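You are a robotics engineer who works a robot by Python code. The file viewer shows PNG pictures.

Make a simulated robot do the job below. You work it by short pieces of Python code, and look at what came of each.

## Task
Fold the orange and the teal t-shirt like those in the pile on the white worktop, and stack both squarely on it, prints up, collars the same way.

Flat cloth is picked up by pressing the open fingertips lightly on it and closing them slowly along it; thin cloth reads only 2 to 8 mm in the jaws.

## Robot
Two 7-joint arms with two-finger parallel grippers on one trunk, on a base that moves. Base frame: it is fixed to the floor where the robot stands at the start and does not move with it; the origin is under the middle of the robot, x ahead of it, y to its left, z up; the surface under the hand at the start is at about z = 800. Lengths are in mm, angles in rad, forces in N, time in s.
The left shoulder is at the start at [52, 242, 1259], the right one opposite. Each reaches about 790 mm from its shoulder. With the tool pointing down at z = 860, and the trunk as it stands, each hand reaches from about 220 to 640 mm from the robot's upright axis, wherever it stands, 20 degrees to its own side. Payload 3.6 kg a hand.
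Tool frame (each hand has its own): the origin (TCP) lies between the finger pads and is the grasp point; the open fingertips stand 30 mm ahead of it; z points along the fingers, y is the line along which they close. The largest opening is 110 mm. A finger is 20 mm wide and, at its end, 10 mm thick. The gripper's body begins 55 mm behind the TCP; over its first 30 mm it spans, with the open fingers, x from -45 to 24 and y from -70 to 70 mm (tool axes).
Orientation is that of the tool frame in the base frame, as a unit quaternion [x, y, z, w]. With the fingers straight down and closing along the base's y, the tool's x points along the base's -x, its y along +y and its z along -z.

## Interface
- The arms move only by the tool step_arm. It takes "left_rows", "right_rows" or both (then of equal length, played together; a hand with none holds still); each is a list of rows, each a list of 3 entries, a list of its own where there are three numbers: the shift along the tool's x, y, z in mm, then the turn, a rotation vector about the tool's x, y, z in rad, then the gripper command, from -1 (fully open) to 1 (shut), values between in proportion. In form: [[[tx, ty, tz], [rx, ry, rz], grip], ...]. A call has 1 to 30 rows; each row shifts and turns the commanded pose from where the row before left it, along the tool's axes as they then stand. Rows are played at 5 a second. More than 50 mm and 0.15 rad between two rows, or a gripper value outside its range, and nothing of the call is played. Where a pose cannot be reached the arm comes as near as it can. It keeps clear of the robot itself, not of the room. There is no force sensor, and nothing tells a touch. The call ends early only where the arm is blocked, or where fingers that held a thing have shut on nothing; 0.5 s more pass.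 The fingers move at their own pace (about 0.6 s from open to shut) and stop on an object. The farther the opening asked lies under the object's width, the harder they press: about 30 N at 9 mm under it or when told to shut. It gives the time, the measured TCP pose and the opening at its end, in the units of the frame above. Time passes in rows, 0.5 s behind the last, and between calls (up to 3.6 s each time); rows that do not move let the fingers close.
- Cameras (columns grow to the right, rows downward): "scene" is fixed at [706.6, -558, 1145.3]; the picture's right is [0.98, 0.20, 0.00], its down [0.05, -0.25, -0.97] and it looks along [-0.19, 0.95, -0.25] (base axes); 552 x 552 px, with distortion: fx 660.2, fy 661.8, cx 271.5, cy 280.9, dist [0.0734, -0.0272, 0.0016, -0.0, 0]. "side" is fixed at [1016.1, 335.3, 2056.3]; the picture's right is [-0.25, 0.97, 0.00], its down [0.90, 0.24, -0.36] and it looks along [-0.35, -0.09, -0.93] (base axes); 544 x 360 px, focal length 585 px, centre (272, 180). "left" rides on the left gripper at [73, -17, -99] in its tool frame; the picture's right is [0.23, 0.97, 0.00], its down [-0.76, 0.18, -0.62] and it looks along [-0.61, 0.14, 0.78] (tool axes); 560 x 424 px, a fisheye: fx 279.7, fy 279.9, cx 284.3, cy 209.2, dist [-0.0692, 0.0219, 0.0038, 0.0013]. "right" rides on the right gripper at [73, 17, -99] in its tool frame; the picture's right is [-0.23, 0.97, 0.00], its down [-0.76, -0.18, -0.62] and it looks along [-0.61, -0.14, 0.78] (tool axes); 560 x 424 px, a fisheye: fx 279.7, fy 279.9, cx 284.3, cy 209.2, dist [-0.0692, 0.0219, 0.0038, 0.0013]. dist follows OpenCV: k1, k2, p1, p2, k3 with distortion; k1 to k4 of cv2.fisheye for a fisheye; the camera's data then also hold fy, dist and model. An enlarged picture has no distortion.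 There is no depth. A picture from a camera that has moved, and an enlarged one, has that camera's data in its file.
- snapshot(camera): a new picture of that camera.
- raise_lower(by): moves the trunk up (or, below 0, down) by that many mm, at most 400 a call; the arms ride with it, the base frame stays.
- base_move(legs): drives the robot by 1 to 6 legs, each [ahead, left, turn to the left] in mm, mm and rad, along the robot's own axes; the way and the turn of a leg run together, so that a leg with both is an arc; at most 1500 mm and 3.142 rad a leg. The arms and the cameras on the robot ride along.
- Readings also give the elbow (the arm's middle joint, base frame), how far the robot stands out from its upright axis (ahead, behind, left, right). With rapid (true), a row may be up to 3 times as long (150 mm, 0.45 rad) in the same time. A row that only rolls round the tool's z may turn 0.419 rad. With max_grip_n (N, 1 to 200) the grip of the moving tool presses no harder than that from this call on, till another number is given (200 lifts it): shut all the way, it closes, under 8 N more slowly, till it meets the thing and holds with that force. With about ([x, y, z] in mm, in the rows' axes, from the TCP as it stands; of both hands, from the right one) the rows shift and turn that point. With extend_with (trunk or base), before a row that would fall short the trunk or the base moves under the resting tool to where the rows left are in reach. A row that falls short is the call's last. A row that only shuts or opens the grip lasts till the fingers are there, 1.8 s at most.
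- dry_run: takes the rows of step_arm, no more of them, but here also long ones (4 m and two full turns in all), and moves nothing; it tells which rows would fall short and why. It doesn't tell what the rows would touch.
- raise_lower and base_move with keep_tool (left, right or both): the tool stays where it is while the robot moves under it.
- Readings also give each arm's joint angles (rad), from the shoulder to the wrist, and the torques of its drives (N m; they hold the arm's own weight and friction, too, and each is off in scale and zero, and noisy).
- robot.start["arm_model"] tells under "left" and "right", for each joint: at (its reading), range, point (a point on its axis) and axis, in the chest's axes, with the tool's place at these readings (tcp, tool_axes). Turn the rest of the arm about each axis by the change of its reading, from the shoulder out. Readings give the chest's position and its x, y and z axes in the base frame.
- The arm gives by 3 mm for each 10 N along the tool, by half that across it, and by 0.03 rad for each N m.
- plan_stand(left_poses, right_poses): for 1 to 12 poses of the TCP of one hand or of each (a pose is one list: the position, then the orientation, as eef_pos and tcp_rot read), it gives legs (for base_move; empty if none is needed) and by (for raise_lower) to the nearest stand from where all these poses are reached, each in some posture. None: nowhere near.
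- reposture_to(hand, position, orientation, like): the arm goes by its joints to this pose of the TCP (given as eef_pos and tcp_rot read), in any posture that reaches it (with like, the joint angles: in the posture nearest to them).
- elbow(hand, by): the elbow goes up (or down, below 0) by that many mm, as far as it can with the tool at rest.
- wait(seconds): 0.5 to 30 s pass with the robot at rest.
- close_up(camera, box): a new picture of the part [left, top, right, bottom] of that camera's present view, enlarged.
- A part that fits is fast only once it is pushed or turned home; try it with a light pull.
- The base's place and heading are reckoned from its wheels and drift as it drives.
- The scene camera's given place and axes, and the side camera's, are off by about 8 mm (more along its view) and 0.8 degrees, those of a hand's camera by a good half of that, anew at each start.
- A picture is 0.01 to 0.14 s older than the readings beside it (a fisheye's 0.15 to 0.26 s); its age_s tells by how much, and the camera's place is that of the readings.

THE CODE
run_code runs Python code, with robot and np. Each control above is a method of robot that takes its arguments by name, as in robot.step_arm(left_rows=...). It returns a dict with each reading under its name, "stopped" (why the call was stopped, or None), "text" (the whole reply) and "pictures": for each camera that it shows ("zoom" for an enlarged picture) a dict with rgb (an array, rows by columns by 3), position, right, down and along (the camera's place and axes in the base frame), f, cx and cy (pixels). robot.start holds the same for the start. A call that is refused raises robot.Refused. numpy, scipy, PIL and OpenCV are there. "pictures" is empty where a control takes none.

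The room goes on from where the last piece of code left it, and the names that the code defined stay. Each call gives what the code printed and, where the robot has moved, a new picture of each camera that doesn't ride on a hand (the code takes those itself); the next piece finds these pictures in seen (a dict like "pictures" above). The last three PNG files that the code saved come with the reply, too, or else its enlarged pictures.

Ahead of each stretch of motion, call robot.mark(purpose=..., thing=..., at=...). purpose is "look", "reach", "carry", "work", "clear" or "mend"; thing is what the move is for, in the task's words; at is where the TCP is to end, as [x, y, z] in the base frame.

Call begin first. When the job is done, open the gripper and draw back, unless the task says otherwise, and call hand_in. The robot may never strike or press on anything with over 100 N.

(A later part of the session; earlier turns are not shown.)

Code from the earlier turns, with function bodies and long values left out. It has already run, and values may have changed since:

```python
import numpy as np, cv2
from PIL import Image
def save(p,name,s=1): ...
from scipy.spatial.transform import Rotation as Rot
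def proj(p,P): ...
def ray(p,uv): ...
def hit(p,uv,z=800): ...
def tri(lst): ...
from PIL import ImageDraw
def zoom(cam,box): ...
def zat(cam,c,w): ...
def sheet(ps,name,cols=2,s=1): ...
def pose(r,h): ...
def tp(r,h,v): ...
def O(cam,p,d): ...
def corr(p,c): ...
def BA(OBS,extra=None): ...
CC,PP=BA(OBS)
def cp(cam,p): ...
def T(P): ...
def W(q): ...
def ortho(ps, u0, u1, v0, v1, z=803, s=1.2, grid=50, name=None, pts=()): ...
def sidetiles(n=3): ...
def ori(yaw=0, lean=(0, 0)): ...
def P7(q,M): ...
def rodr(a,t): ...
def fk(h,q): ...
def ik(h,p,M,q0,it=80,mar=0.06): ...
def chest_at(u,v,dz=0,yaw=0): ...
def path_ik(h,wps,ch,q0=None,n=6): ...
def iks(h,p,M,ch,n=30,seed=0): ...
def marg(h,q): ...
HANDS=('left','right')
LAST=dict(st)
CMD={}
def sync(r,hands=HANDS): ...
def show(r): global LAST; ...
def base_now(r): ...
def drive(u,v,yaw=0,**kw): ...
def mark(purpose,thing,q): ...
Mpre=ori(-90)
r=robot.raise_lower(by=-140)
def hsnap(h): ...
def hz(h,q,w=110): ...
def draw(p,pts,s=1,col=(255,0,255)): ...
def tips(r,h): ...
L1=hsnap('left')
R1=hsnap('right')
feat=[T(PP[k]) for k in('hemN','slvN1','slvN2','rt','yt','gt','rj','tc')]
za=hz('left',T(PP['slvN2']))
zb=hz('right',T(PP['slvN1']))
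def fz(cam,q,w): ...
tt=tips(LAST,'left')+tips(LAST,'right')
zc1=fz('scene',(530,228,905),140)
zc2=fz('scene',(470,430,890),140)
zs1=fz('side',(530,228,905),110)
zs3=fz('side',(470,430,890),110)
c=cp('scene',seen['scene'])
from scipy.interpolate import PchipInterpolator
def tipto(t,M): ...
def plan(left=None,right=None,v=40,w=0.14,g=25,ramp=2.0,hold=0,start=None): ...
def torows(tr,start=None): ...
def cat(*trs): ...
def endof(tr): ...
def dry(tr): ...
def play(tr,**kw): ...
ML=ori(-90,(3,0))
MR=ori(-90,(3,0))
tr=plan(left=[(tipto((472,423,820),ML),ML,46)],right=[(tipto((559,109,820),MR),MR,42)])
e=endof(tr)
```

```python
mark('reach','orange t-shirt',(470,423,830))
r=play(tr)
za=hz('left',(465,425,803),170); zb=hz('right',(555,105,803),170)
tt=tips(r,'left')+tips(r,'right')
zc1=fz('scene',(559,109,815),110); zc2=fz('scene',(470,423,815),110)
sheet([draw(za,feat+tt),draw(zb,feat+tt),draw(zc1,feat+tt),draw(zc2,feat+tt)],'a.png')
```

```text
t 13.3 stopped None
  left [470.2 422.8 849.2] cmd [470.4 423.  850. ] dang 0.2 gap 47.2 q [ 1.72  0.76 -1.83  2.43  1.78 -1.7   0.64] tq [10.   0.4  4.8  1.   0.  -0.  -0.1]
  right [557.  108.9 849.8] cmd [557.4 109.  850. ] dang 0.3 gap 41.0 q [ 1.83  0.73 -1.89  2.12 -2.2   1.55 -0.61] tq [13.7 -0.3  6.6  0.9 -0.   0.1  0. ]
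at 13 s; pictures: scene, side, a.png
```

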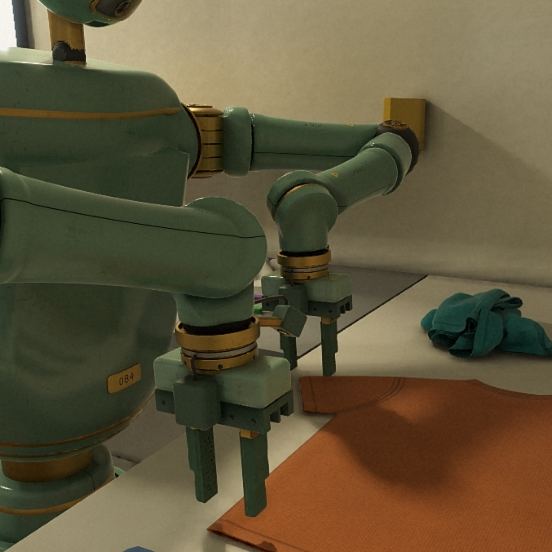

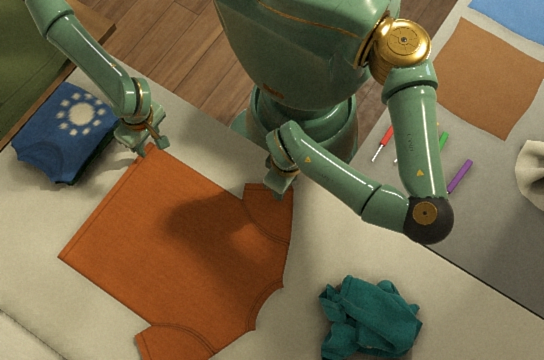

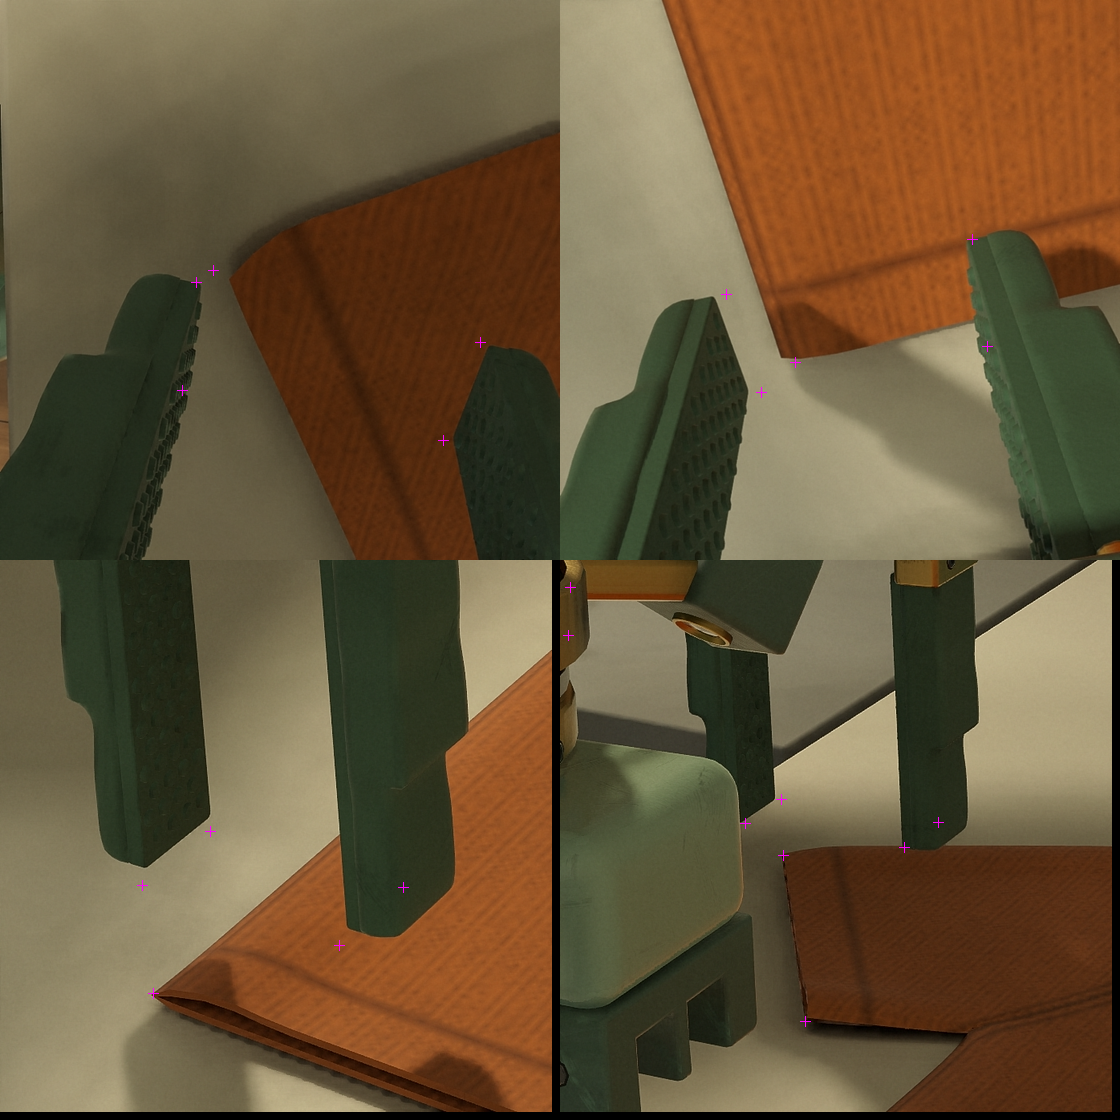

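```python
print(T(hit(zb,(221,357),799.5)).round(1),T(hit(za,(231,280),803)).round(1))
mark('reach','orange t-shirt',(471,423,828))
tr=plan(left=[(tipto((473,423,798.5),ML),ML,46)],right=[(tipto((559,109,795.5),MR),MR,42)],v=10,ramp=1)
r=play(tr)
def grasp_view(name='a.png',w=170,ws=110):
    out=[];tt=tips(LAST,'left')+tips(LAST,'right')
    for h in HANDS: out.append(hz(h,CMD[h][0]+25*CMD[h][1][:,2],w))
    for h in HANDS: out.append(fz('scene',CMD[h][0]+20*CMD[h][1][:,2],ws))
    sheet(out,name); return out
gv=grasp_view()
```

```text
[540.1  94.4 799.5] [453.8 427.8 803. ]
t 14.4 stopped None
  left [471.  422.6 832.5] cmd [471.4 423.  828.5] dang 0.3 gap 47.0 q [ 1.67  0.76 -1.84  2.4   1.71 -1.68  0.62] tq [ 7.   1.   1.2  0.1  0.1  0.  -0.1]
  right [556.8 109.  827.8] cmd [557.4 109.  825.5] dang 0.3 gap 41.0 q [ 1.78  0.72 -1.91  2.1  -2.24  1.52 -0.59] tq [11.4 -1.3  4.8  0.9  0.   0.   0. ]
at 14 s; pictures: scene, side, a.png
```

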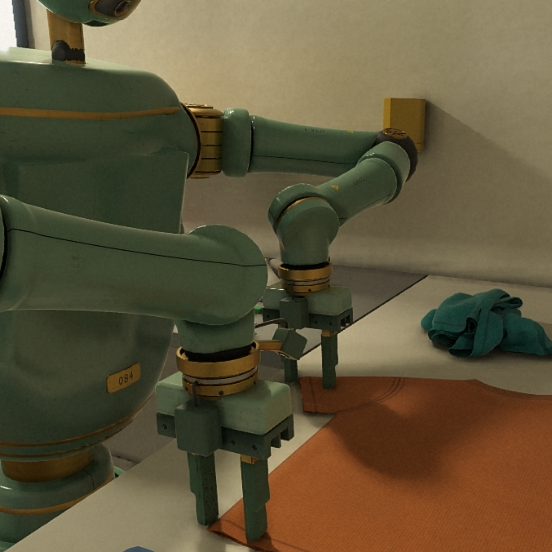

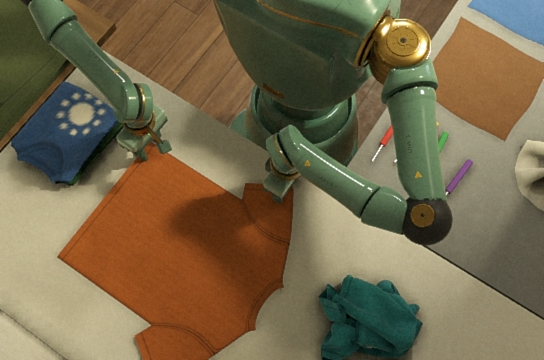

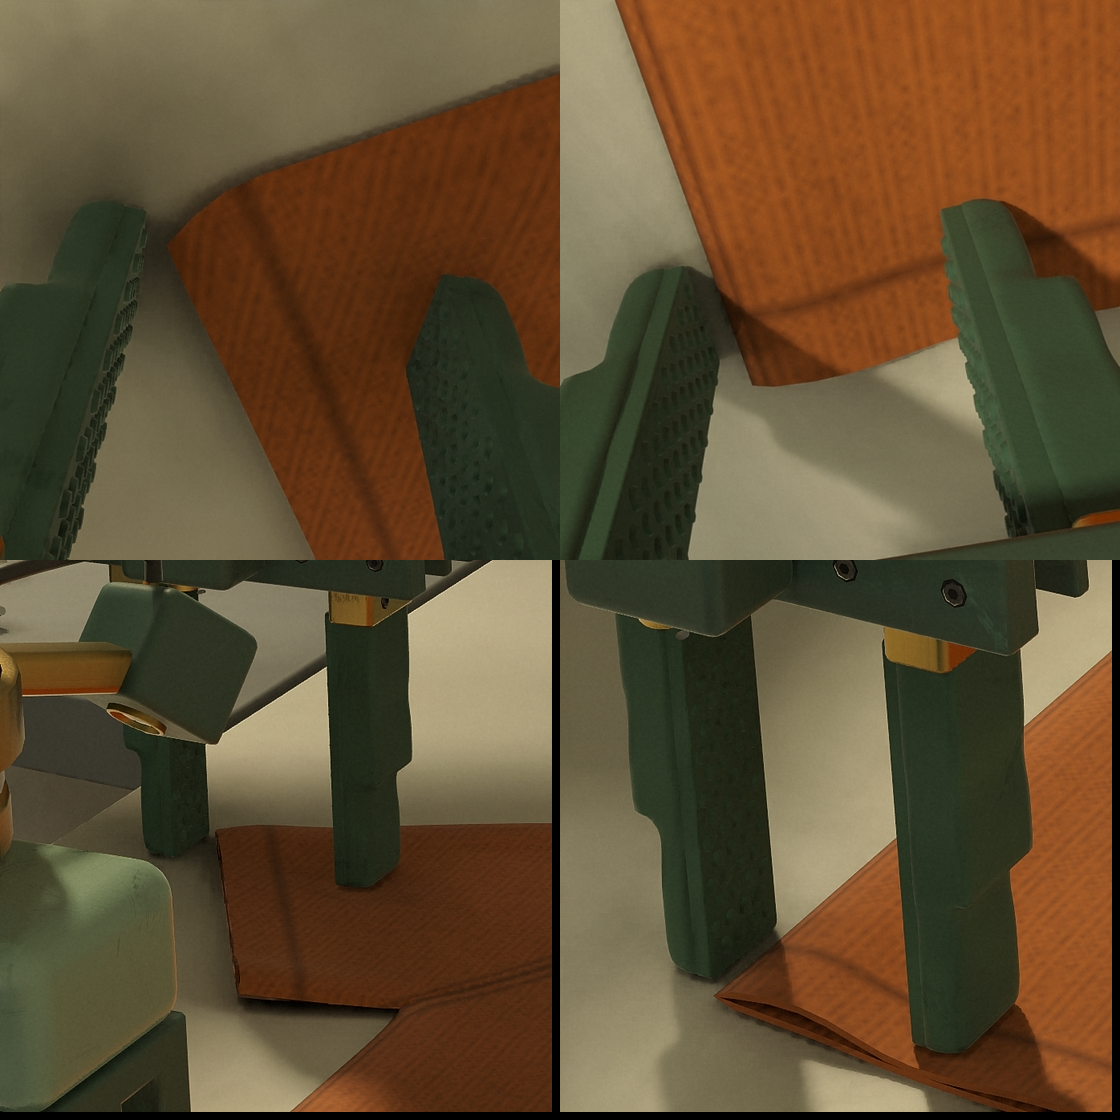

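```python
mark('reach','orange t-shirt',(471,423,830))
tr=plan(left=[(tipto((473,423,800.5),ML),ML,40),(None,None,27),(None,None,14),(tipto((473,423,799.5),ML),None,0)],right=[(None,None,36),(None,None,25),(None,None,14),(tipto((559,109,795),MR),None,0)],g=7,ramp=0.5,hold=1)
r=play(tr)
gv=grasp_view()
```

```text
t 26.9 stopped None
  left [472.  422.1 832.9] cmd [471.4 423.  829.5] dang 0.5 gap 5.9 q [ 1.68  0.76 -1.84  2.4   1.7  -1.69  0.63] tq [ 6.9  0.3  1.4  0.7  0.6  0.3 -0.1]
  right [557.3 109.  828.2] cmd [557.4 109.  825. ] dang 0.3 gap 3.8 q [ 1.78  0.72 -1.91  2.1  -2.25  1.52 -0.58] tq [ 9.8 -0.5  4.1  1.4  0.3  0.3  0. ]
at 27 s; pictures: scene, side, a.png
```

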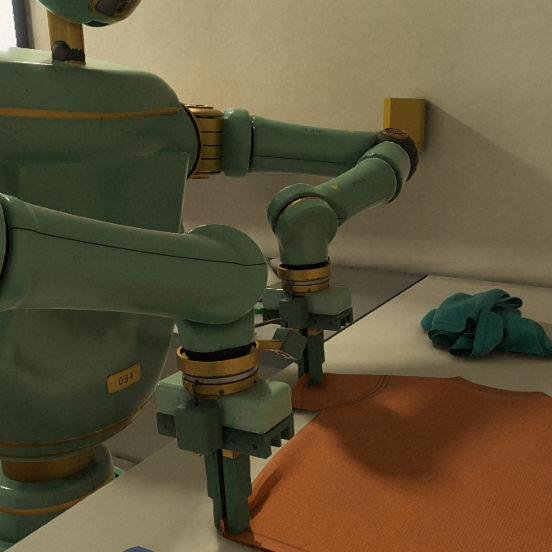

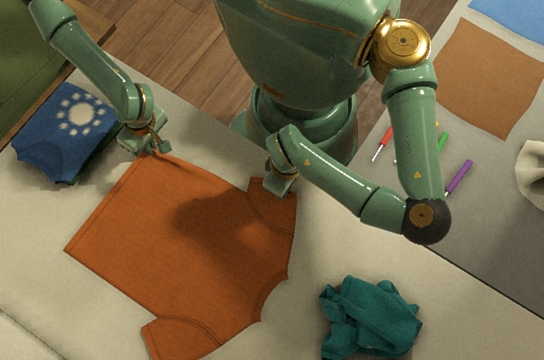

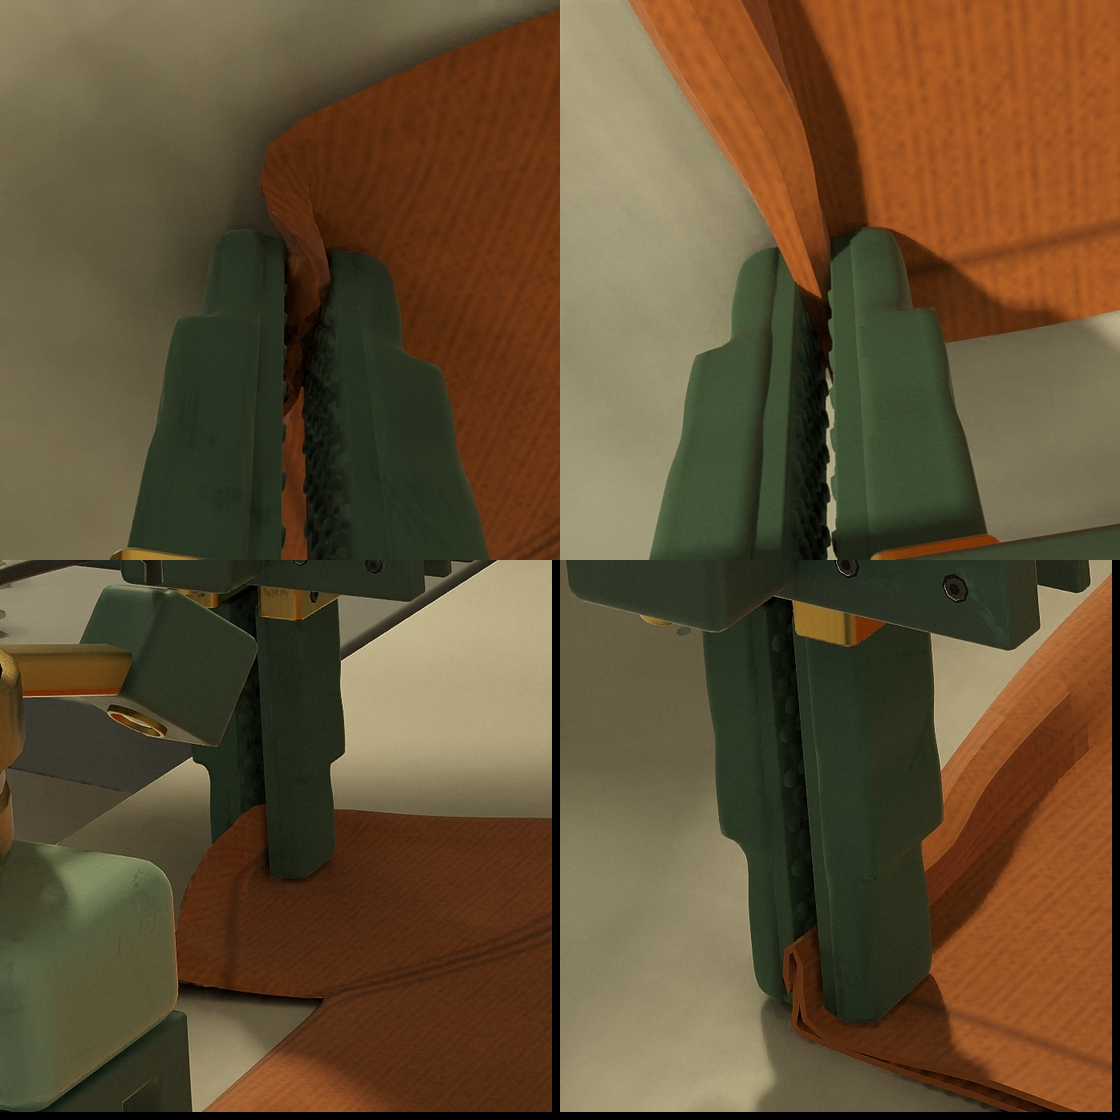

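```python
M=ori(-90,(-15,0))
mark('work','orange t-shirt',(410,423,840))
tr=plan(left=[(tipto((462,423,808),ori(-90,(0,0))),ori(-90),0),(tipto((401,423,810),M),M,0)],right=[(tipto((548,109,804),ori(-90)),ori(-90),0),(tipto((487,109,806),M),M,0)],v=18)
if dry(tr): r=play(tr)
ST=sidetiles()
ortho(ST,330,1000,0,650,s=1.6,name='a.png')
gv=grasp_view('b.png',w=260,ws=170)
```

```text
dry 6 every row is in reach
t 28.5 stopped None
  left [408.6 422.5 838.3] cmd [408.8 423.  839. ] dang 0.4 gap 3.2 q [ 1.68  0.76 -1.86  2.42  2.   -1.64  0.57] tq [ 9.8 -0.2  4.3  1.3  0.4  0.1 -0.1]
  right [494.7 108.9 835.6] cmd [494.8 109.  835. ] dang 0.3 gap 3.8 q [ 1.76  0.73 -1.88  2.12 -1.98  1.62 -0.7 ] tq [13.4 -1.1  6.8  1.1  0.3  0.3  0. ]
at 29 s; pictures: scene, side, a.png, b.png
```

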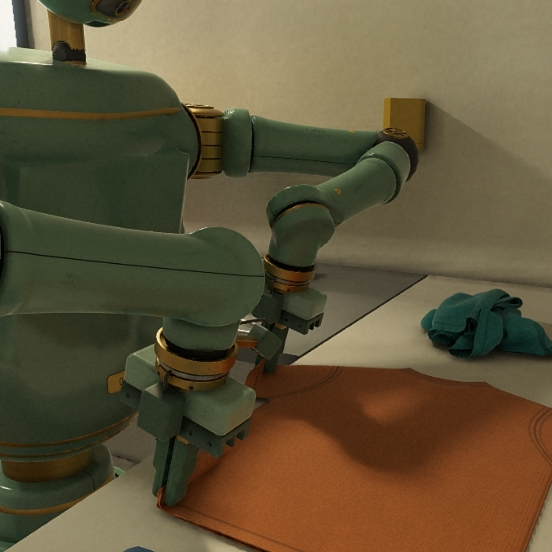

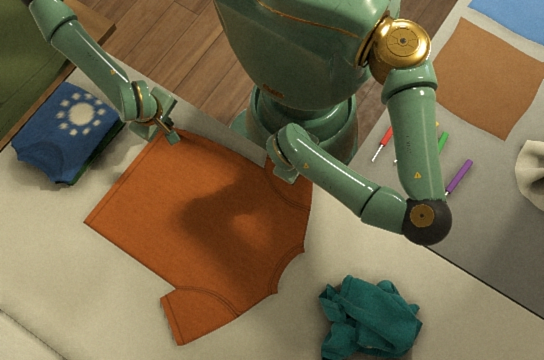

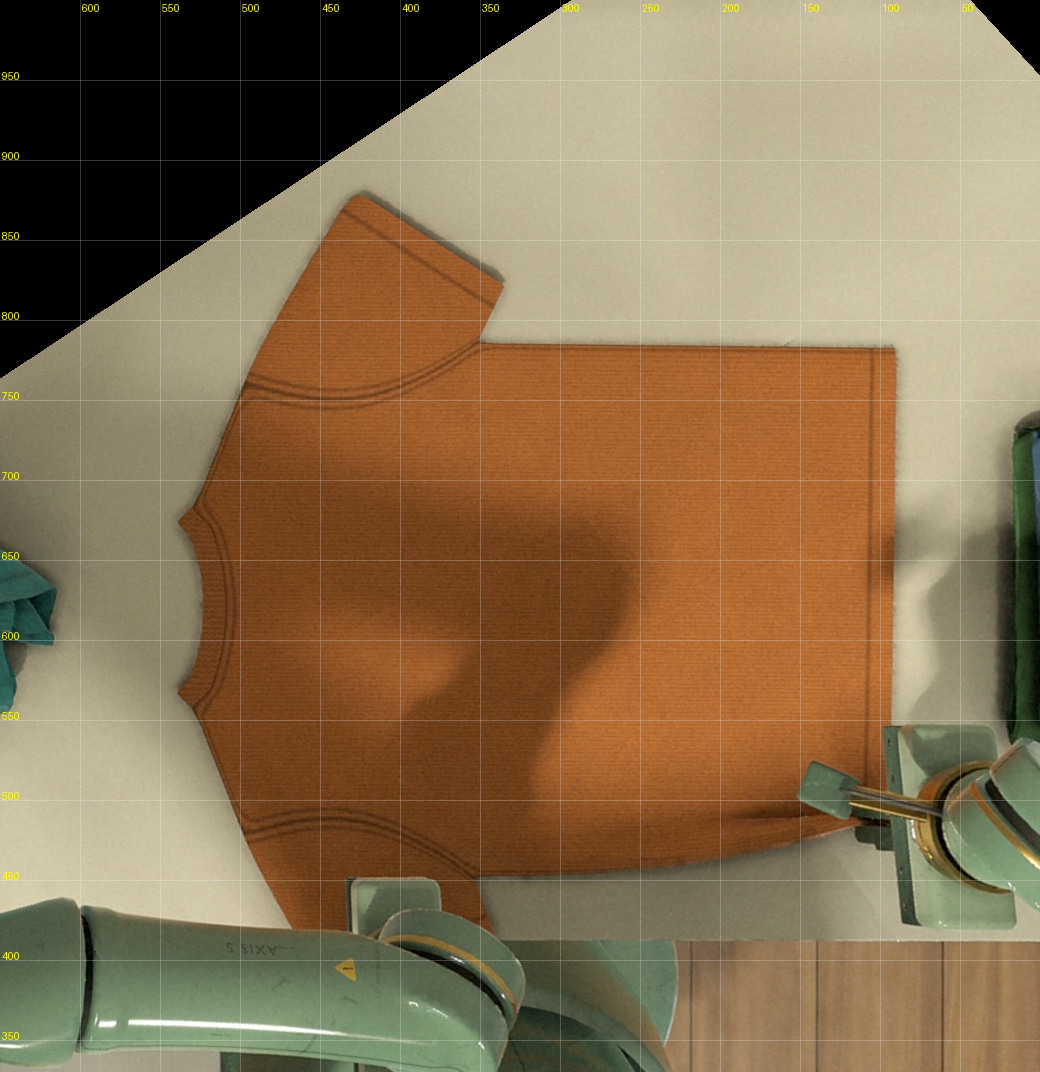

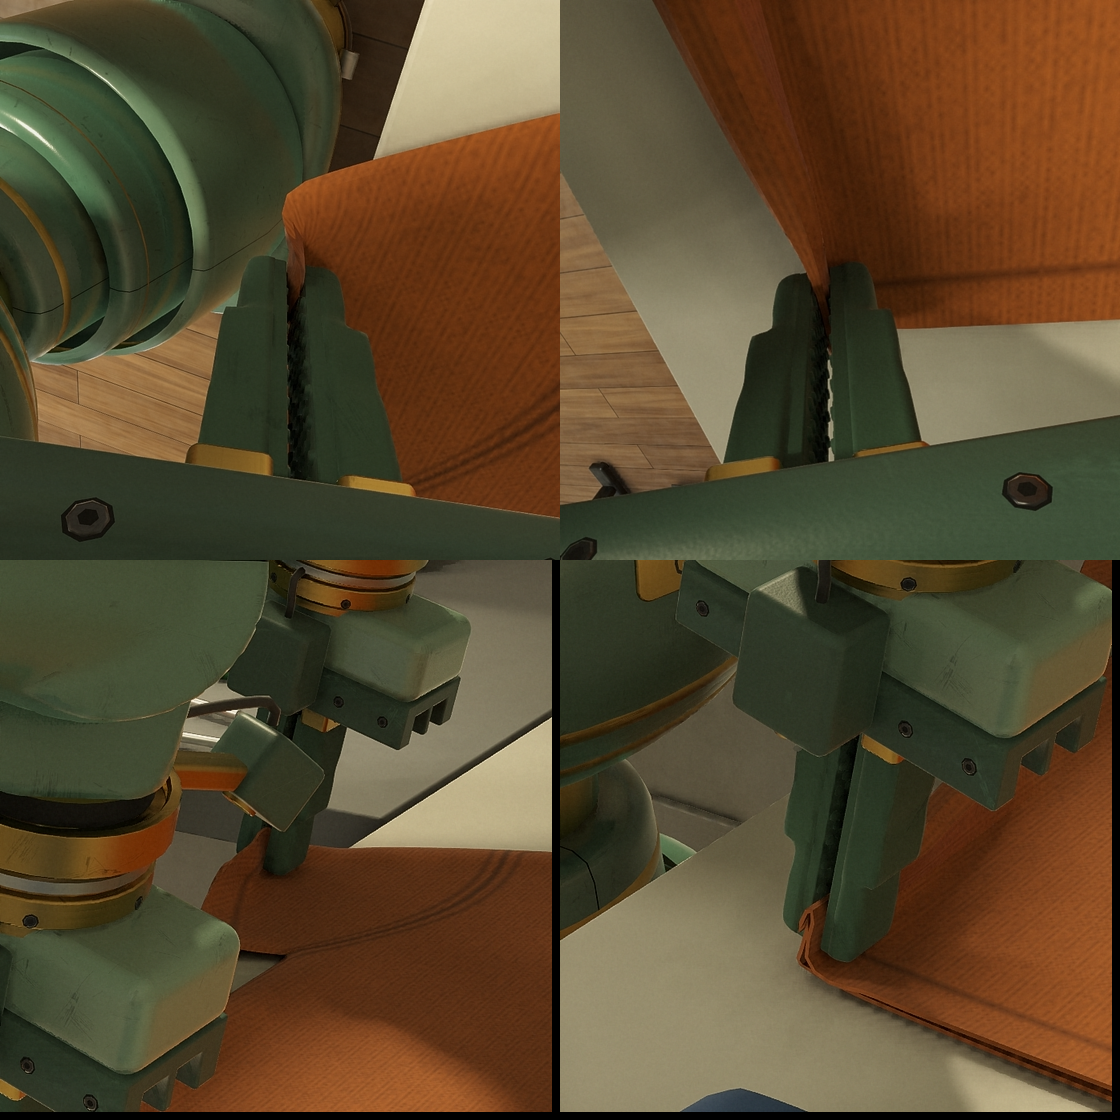

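```python
def K(t,M,g=None): return (tipto(t,M),M,g)
def oy(l,y=-90): return ori(y,(l,0))
mark('work','orange t-shirt',(668,423,852))
tr=plan(left=[K((432,423,855),oy(-19)),K((520,423,897),oy(-25)),K((605,423,868),oy(-31)),K((652,423,828),oy(-35))],
        right=[K((497,109,820),oy(-22)),K((522,109,836),oy(-30)),K((549,109,832),oy(-38)),K((567,109,820),oy(-45))],v=26)
if dry(tr): r=play(tr)
ST=sidetiles()
ortho(ST,400,920,0,650,s=1.6,name='a.png')
gv=grasp_view('b.png',w=300,ws=200)
```

```text
dry 15 every row is in reach
t 32.4 stopped None
  left [669.3 423.3 851.6] cmd [669.2 423.  852.6] dang 0.3 gap 3.2 q [ 1.69  0.23 -1.83  0.82  2.86 -2.29 -0.15] tq [18.2  0.6  3.8 -1.   0.4 -0.  -0.1]
  right [588.  108.9 841.1] cmd [588.2 109.  841.2] dang 0.3 gap 3.6 q [ 1.75  0.38 -2.01  1.22 -1.62  2.12 -1.57] tq [17.2 -0.2  6.  -0.3  0.5  0.6  0. ]
at 32 s; pictures: scene, side, a.png, b.png
```

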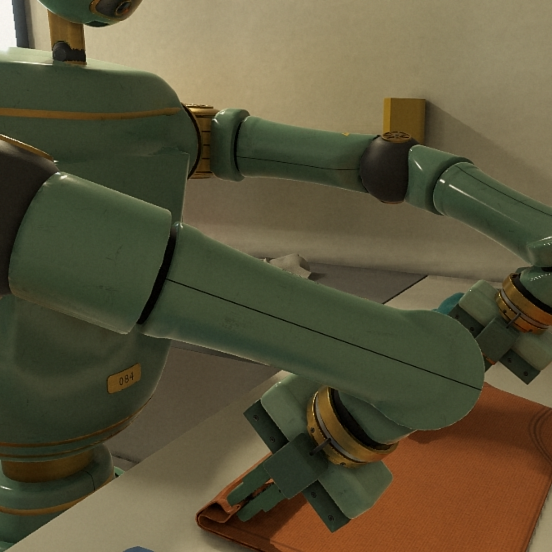

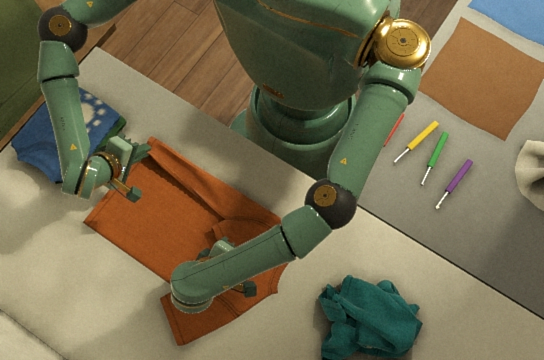

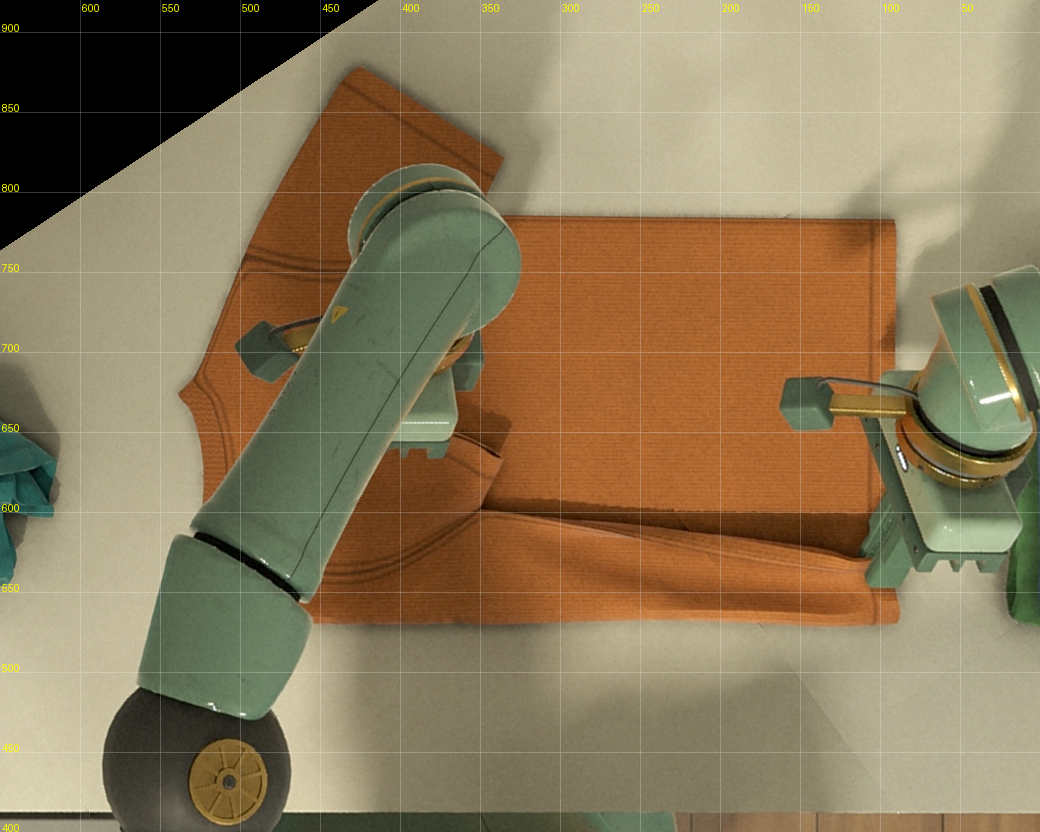

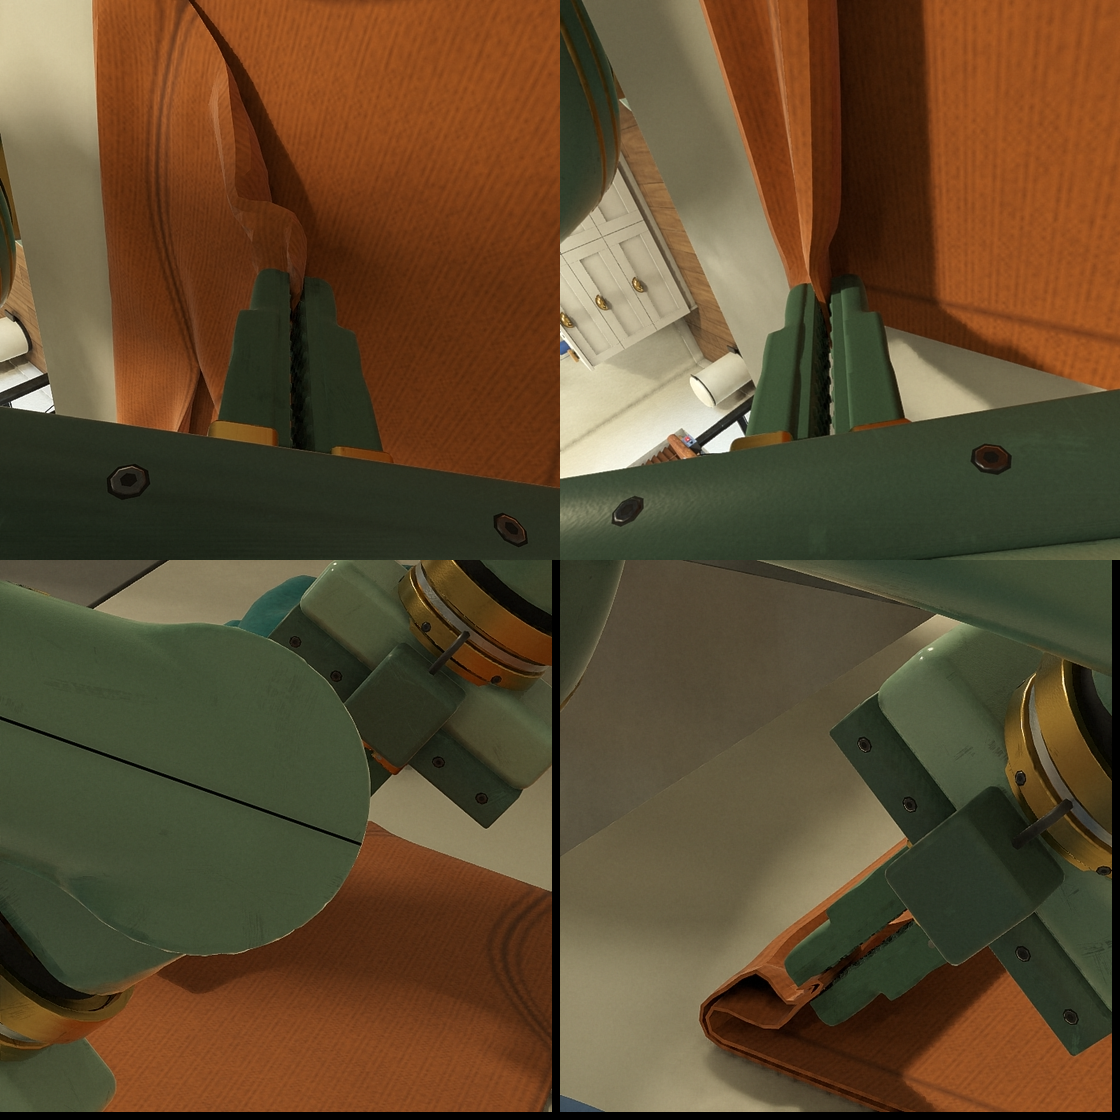

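```python
mark('clear','orange t-shirt',(740,423,915))
tr=plan(left=[K((654,423,830),oy(-35),24),K((680,423,858),oy(-28),30),K((740,421,888),oy(-5),46)],
        right=[K((569,109,823),oy(-45),22),K((600,109,848),oy(-38),30),K((675,107,880),oy(-5),42)],v=30,g=14,ramp=1)
if dry(tr): r=play(tr)
mark('reach','orange t-shirt',(825,411,915))
r=drive(208,258)
ST=sidetiles()
ortho(ST,400,920,0,650,s=1.6,name='a.png')
L1=hsnap('left'); R1=hsnap('right'); sheet([L1,R1],'b.png',s=1.3)
```

```text
dry 9 every row is in reach
t 35.0 stopped None
  left [742.7 421.3 918. ] cmd [742.6 421.  917.9] dang 0.1 gap 47.0 q [ 1.83  0.35 -1.68  1.08  2.32 -1.91 -0.23] tq [18.   0.6  5.6 -1.   0.2 -0.1 -0.1]
  right [677.3 107.3 909.7] cmd [677.6 107.  909.9] dang 0.2 gap 41.8 q [ 1.94  0.53 -1.86  1.5  -1.87  1.71 -1.17] tq [16.4 -1.4  7.3 -1.3  0.1  0.2  0. ]
t 37.0 stopped None
  left [824.  412.2 918. ] cmd [824.  412.2 918. ] dang 0.0 gap 47.0 q [ 1.83  0.35 -1.68  1.08  2.32 -1.91 -0.23] tq [17.3  0.1  5.5 -0.7  0.   0.1 -0.1]
  right [758.8  98.2 909.8] cmd [758.8  98.2 909.8] dang 0.0 gap 41.8 q [ 1.94  0.52 -1.86  1.5  -1.87  1.71 -1.17] tq [16.5 -1.   6.7 -0.5  0.1  0.1  0.1]
  base (array([203.62 , 261.992]), np.float64(0.00014525251202462952)) chest [ 284.  260. 1120.] [ 0.924 -0.317 -0.215]
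at 37 s; pictures: scene, side, a.png, b.png
```

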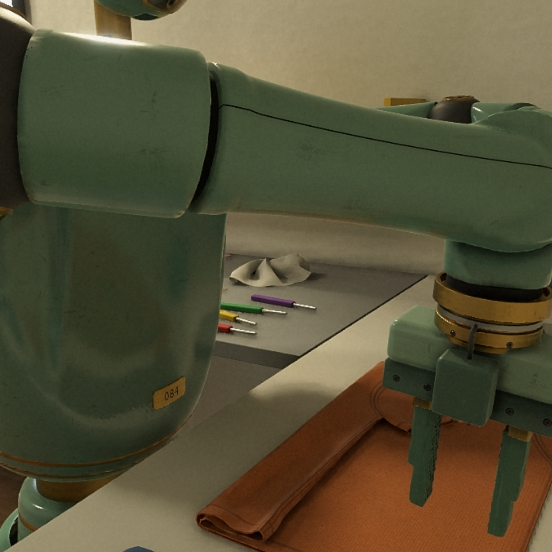

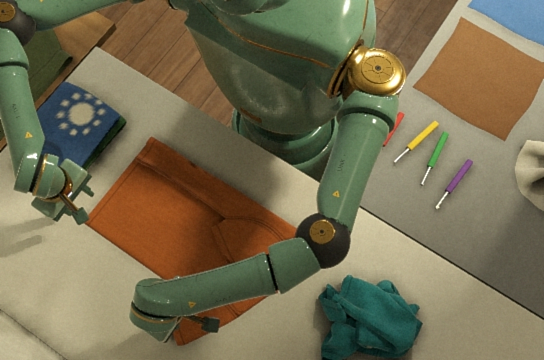

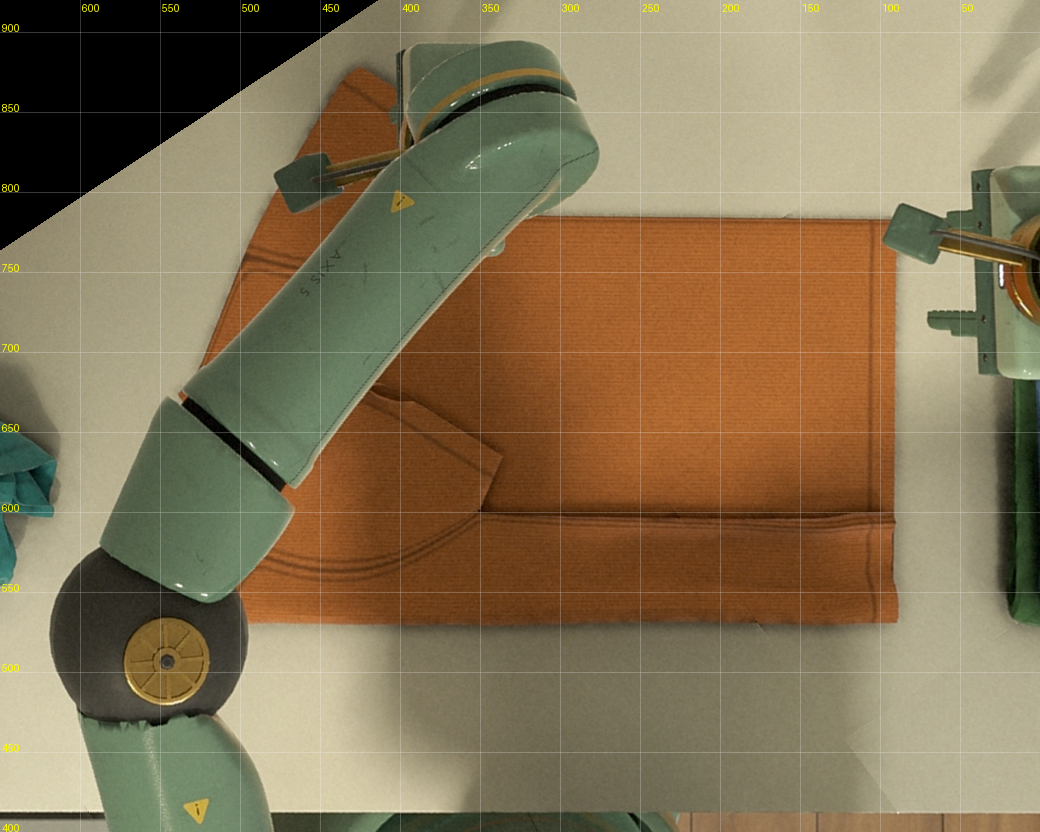

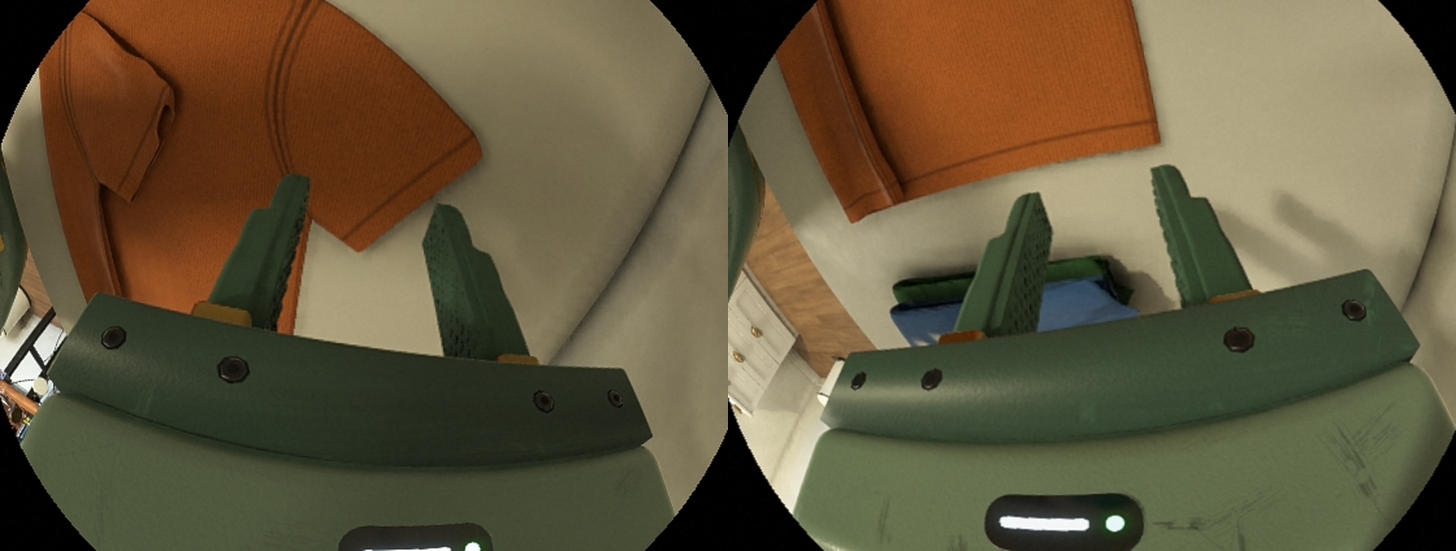

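```python
print(T(hit(L1,(483/1.3,153/1.3),803)).round(1),T(hit(L1,(358/1.3,251/1.3),803)).round(1),T(hit(R1,((1160-728)/1.3,143/1.3),799.5)).round(1),T(hit(R1,((850-728)/1.3,220/1.3),805)).round(1))
a=ortho(L1,500,920,280,560,z=804,s=1.6); b=ortho(R1,500,920,30,310,z=800,s=1.6)
sheet([a,b],'a.png')
sheet([hz('left',(660,410,810),150),fz('scene',(570,100,810),130),fz('scene',(640,400,810),150),hz('right',(570,100,810),130)],'b.png')
```

```text
[882.4 426.7 803. ] [825.5 336.  803. ] [782.1  88.9 799.5] [530.5  92.6 805. ]
at 37 s; pictures: a.png, b.png
```

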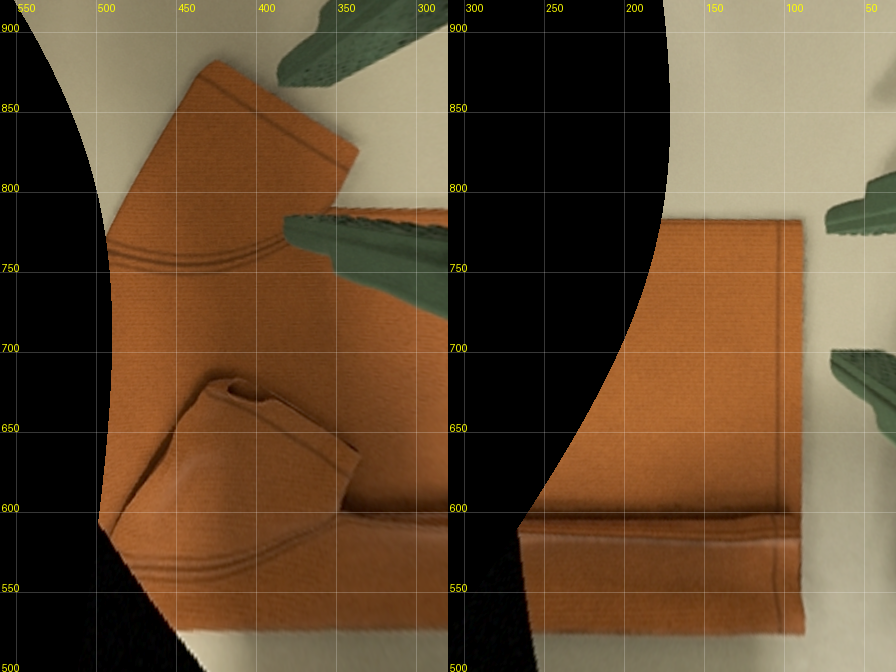

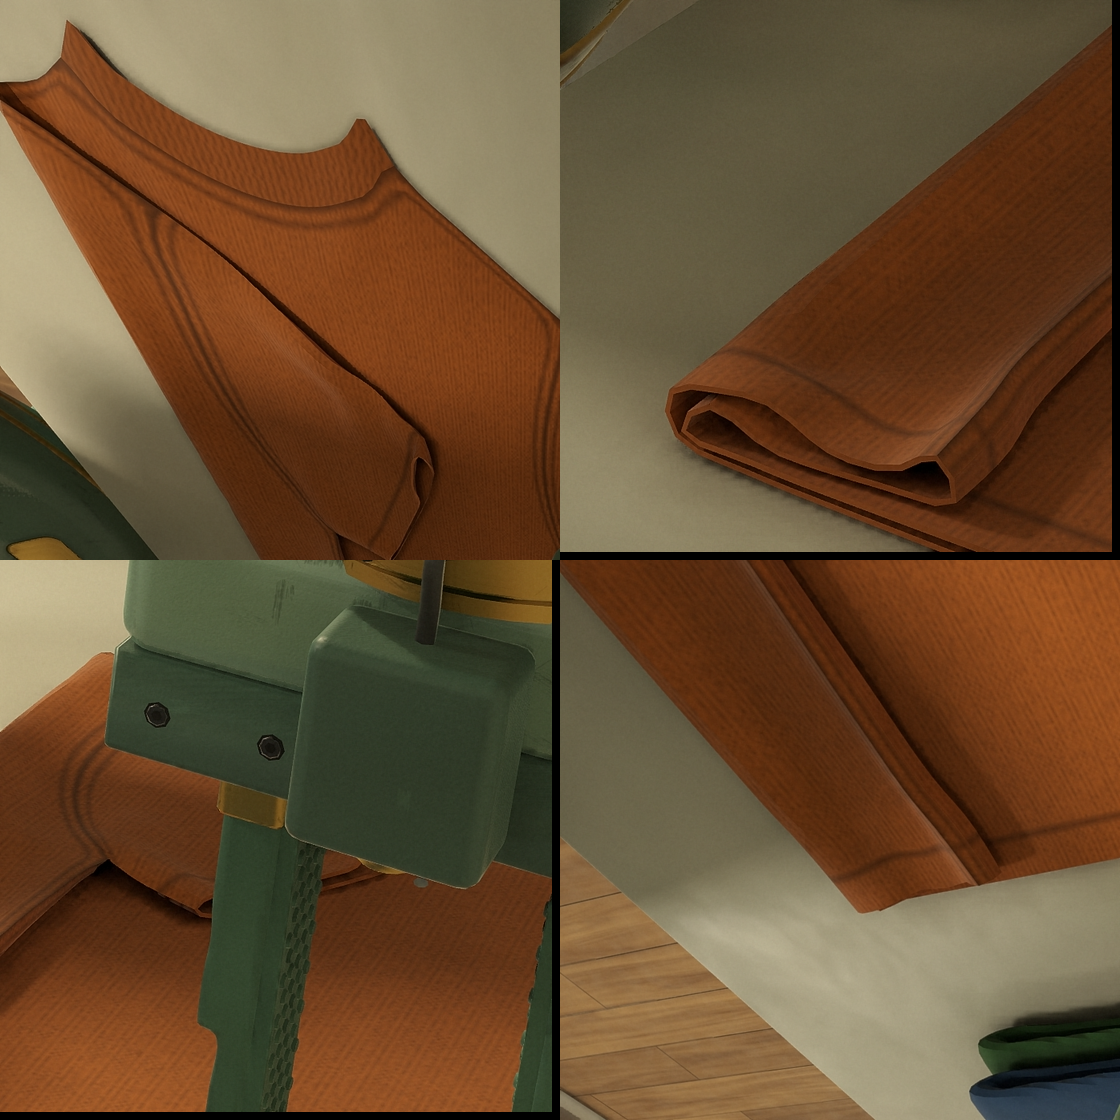

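```python
mark('reach','orange t-shirt',(864,421,830))
Mf=oy(-1.5)
tr=cat(plan(left=[K((863,421,825),Mf,44),K((864,421,800.5),Mf,44)],right=[K((766,104,820),Mf,40),K((766.5,104,796),Mf,40)],v=22,ramp=2.5))
if dry(tr): r=play(tr)
gv=grasp_view()
```

```text
dry 8 every row is in reach
t 39.0 stopped None
  left [864.4 421.  832.3] cmd [864.8 421.  830.5] dang 0.3 gap 44.3 q [ 1.65  0.21 -1.63  0.73  2.09 -1.72 -0.52] tq [16.2 -0.2  3.3 -0.8  0.   0.1 -0.1]
  right [766.8 104.  827.4] cmd [767.3 104.  826. ] dang 0.2 gap 41.8 q [ 1.78  0.5  -1.88  1.46 -1.97  1.52 -1.06] tq [15.1 -0.9  6.3 -0.2  0.1  0.1  0. ]
at 39 s; pictures: scene, side, a.png
```

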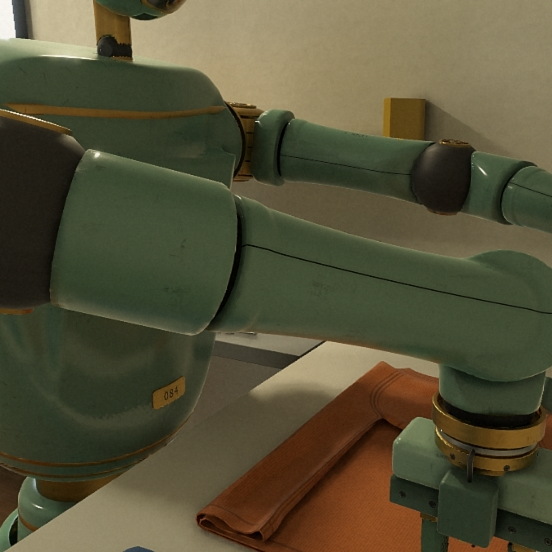

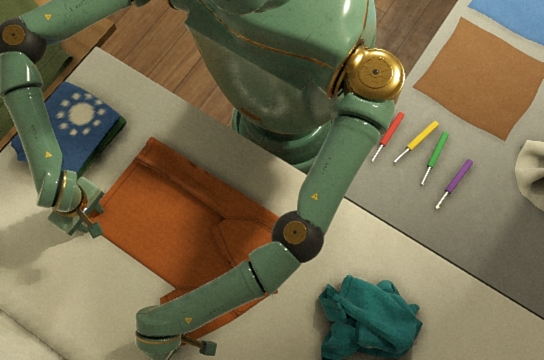

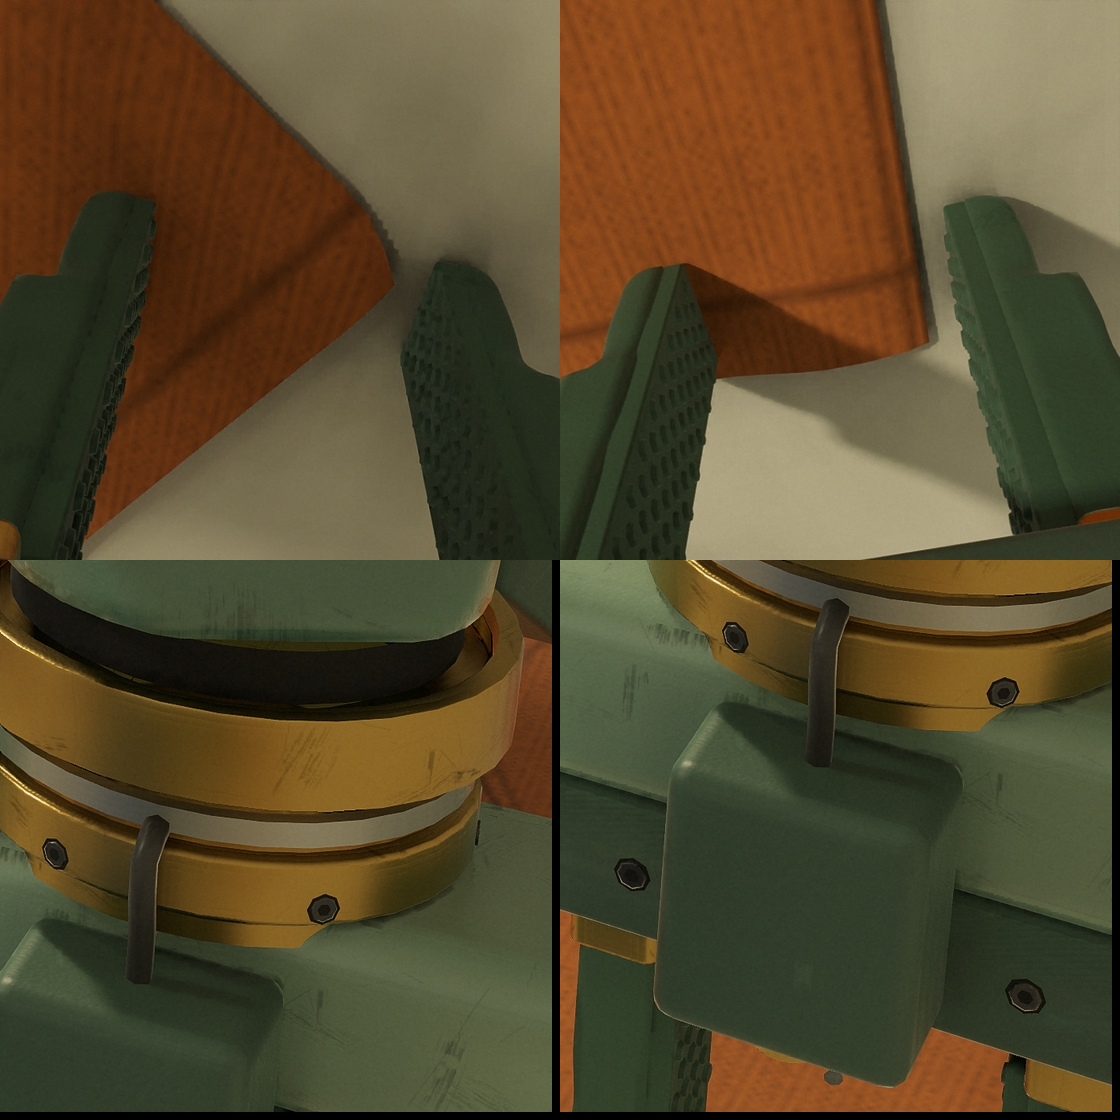

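```python
def pinch(spec,n=7,hold=3):
    # spec: hand -> (end tip centre); closes slowly while the hand shifts
    tr={}
    for h,t in spec.items():
        p0,M,g0=CMD[h]; p1=tipto(t,M); l=[]
        for i in range(1,n+1):
            a=i/n; g=g0*(1-a)
            if g<9: g=0
            l.append((p0+(p1-p0)*a,M,g))
        tr[h]=l+[l[-1]]*1
    return tr
mark('reach','orange t-shirt',(845,421,830))
r=play(pinch({'left':(845,421,799.5),'right':(749,104,795)}))
gv=grasp_view(w=200)
for ll,lr in ((10,25),(18,35),(25,45)):
    tr=plan(left=[K((818,421,852),oy(ll*.2)),K((720,421,902),oy(ll*.5)),K((630,421,875),oy(ll*.8)),K((583,421,838),oy(ll))],
        right=[K((742,104,817),oy(lr*.2)),K((718,104,836),oy(lr*.5)),K((692,104,832),oy(lr*.8)),K((674,104,820),oy(lr))],v=26)
    dry(tr)
```

```text
t 40.9 stopped None
  left [846.2 421.1 833. ] cmd [845.8 421.  829.5] dang 0.4 gap 4.1 q [ 1.65  0.3  -1.65  0.94  2.07 -1.7  -0.41] tq [13.1 -0.3  2.3 -0.1  0.2 -0.2 -0.1]
  right [750.3 104.2 827.7] cmd [749.8 104.  825. ] dang 0.4 gap 4.0 q [ 1.78  0.53 -1.88  1.55 -1.99  1.51 -1.  ] tq [13.6 -0.7  5.1  0.5  0.2  0.2  0.1]
dry 15 every row is in reach
dry 15 left hand would fall short: row 15 (row 15: joint 4 at its end (1 is at the shoulder); short by 8.0 mm and 0.017 rad; the last pose is in reach with the trunk moved by 50.0 mm; with extend_with the robot looks for a place from which the rows are in reach)
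dry 16 left hand would fall short: row 14, 15, 16 (row 14: joint 4 at its end (1 is at the shoulder); short by 13.0 mm and 0.017 rad; the last pose is in reach with the trunk moved by 50.0 mm; with extend_with the robot looks for a place from which the rows are in reach)
right hand would fall short: row 13, 14, 15 (row 13: joint 5 at its end (1 is at the shoulder); short by 6.0 mm and 0.035 rad; another posture of the arm reaches the last pose; with extend_with the robot looks for a place from which the rows are in reach)
at 41 s; pictures: scene, side, a.png
```

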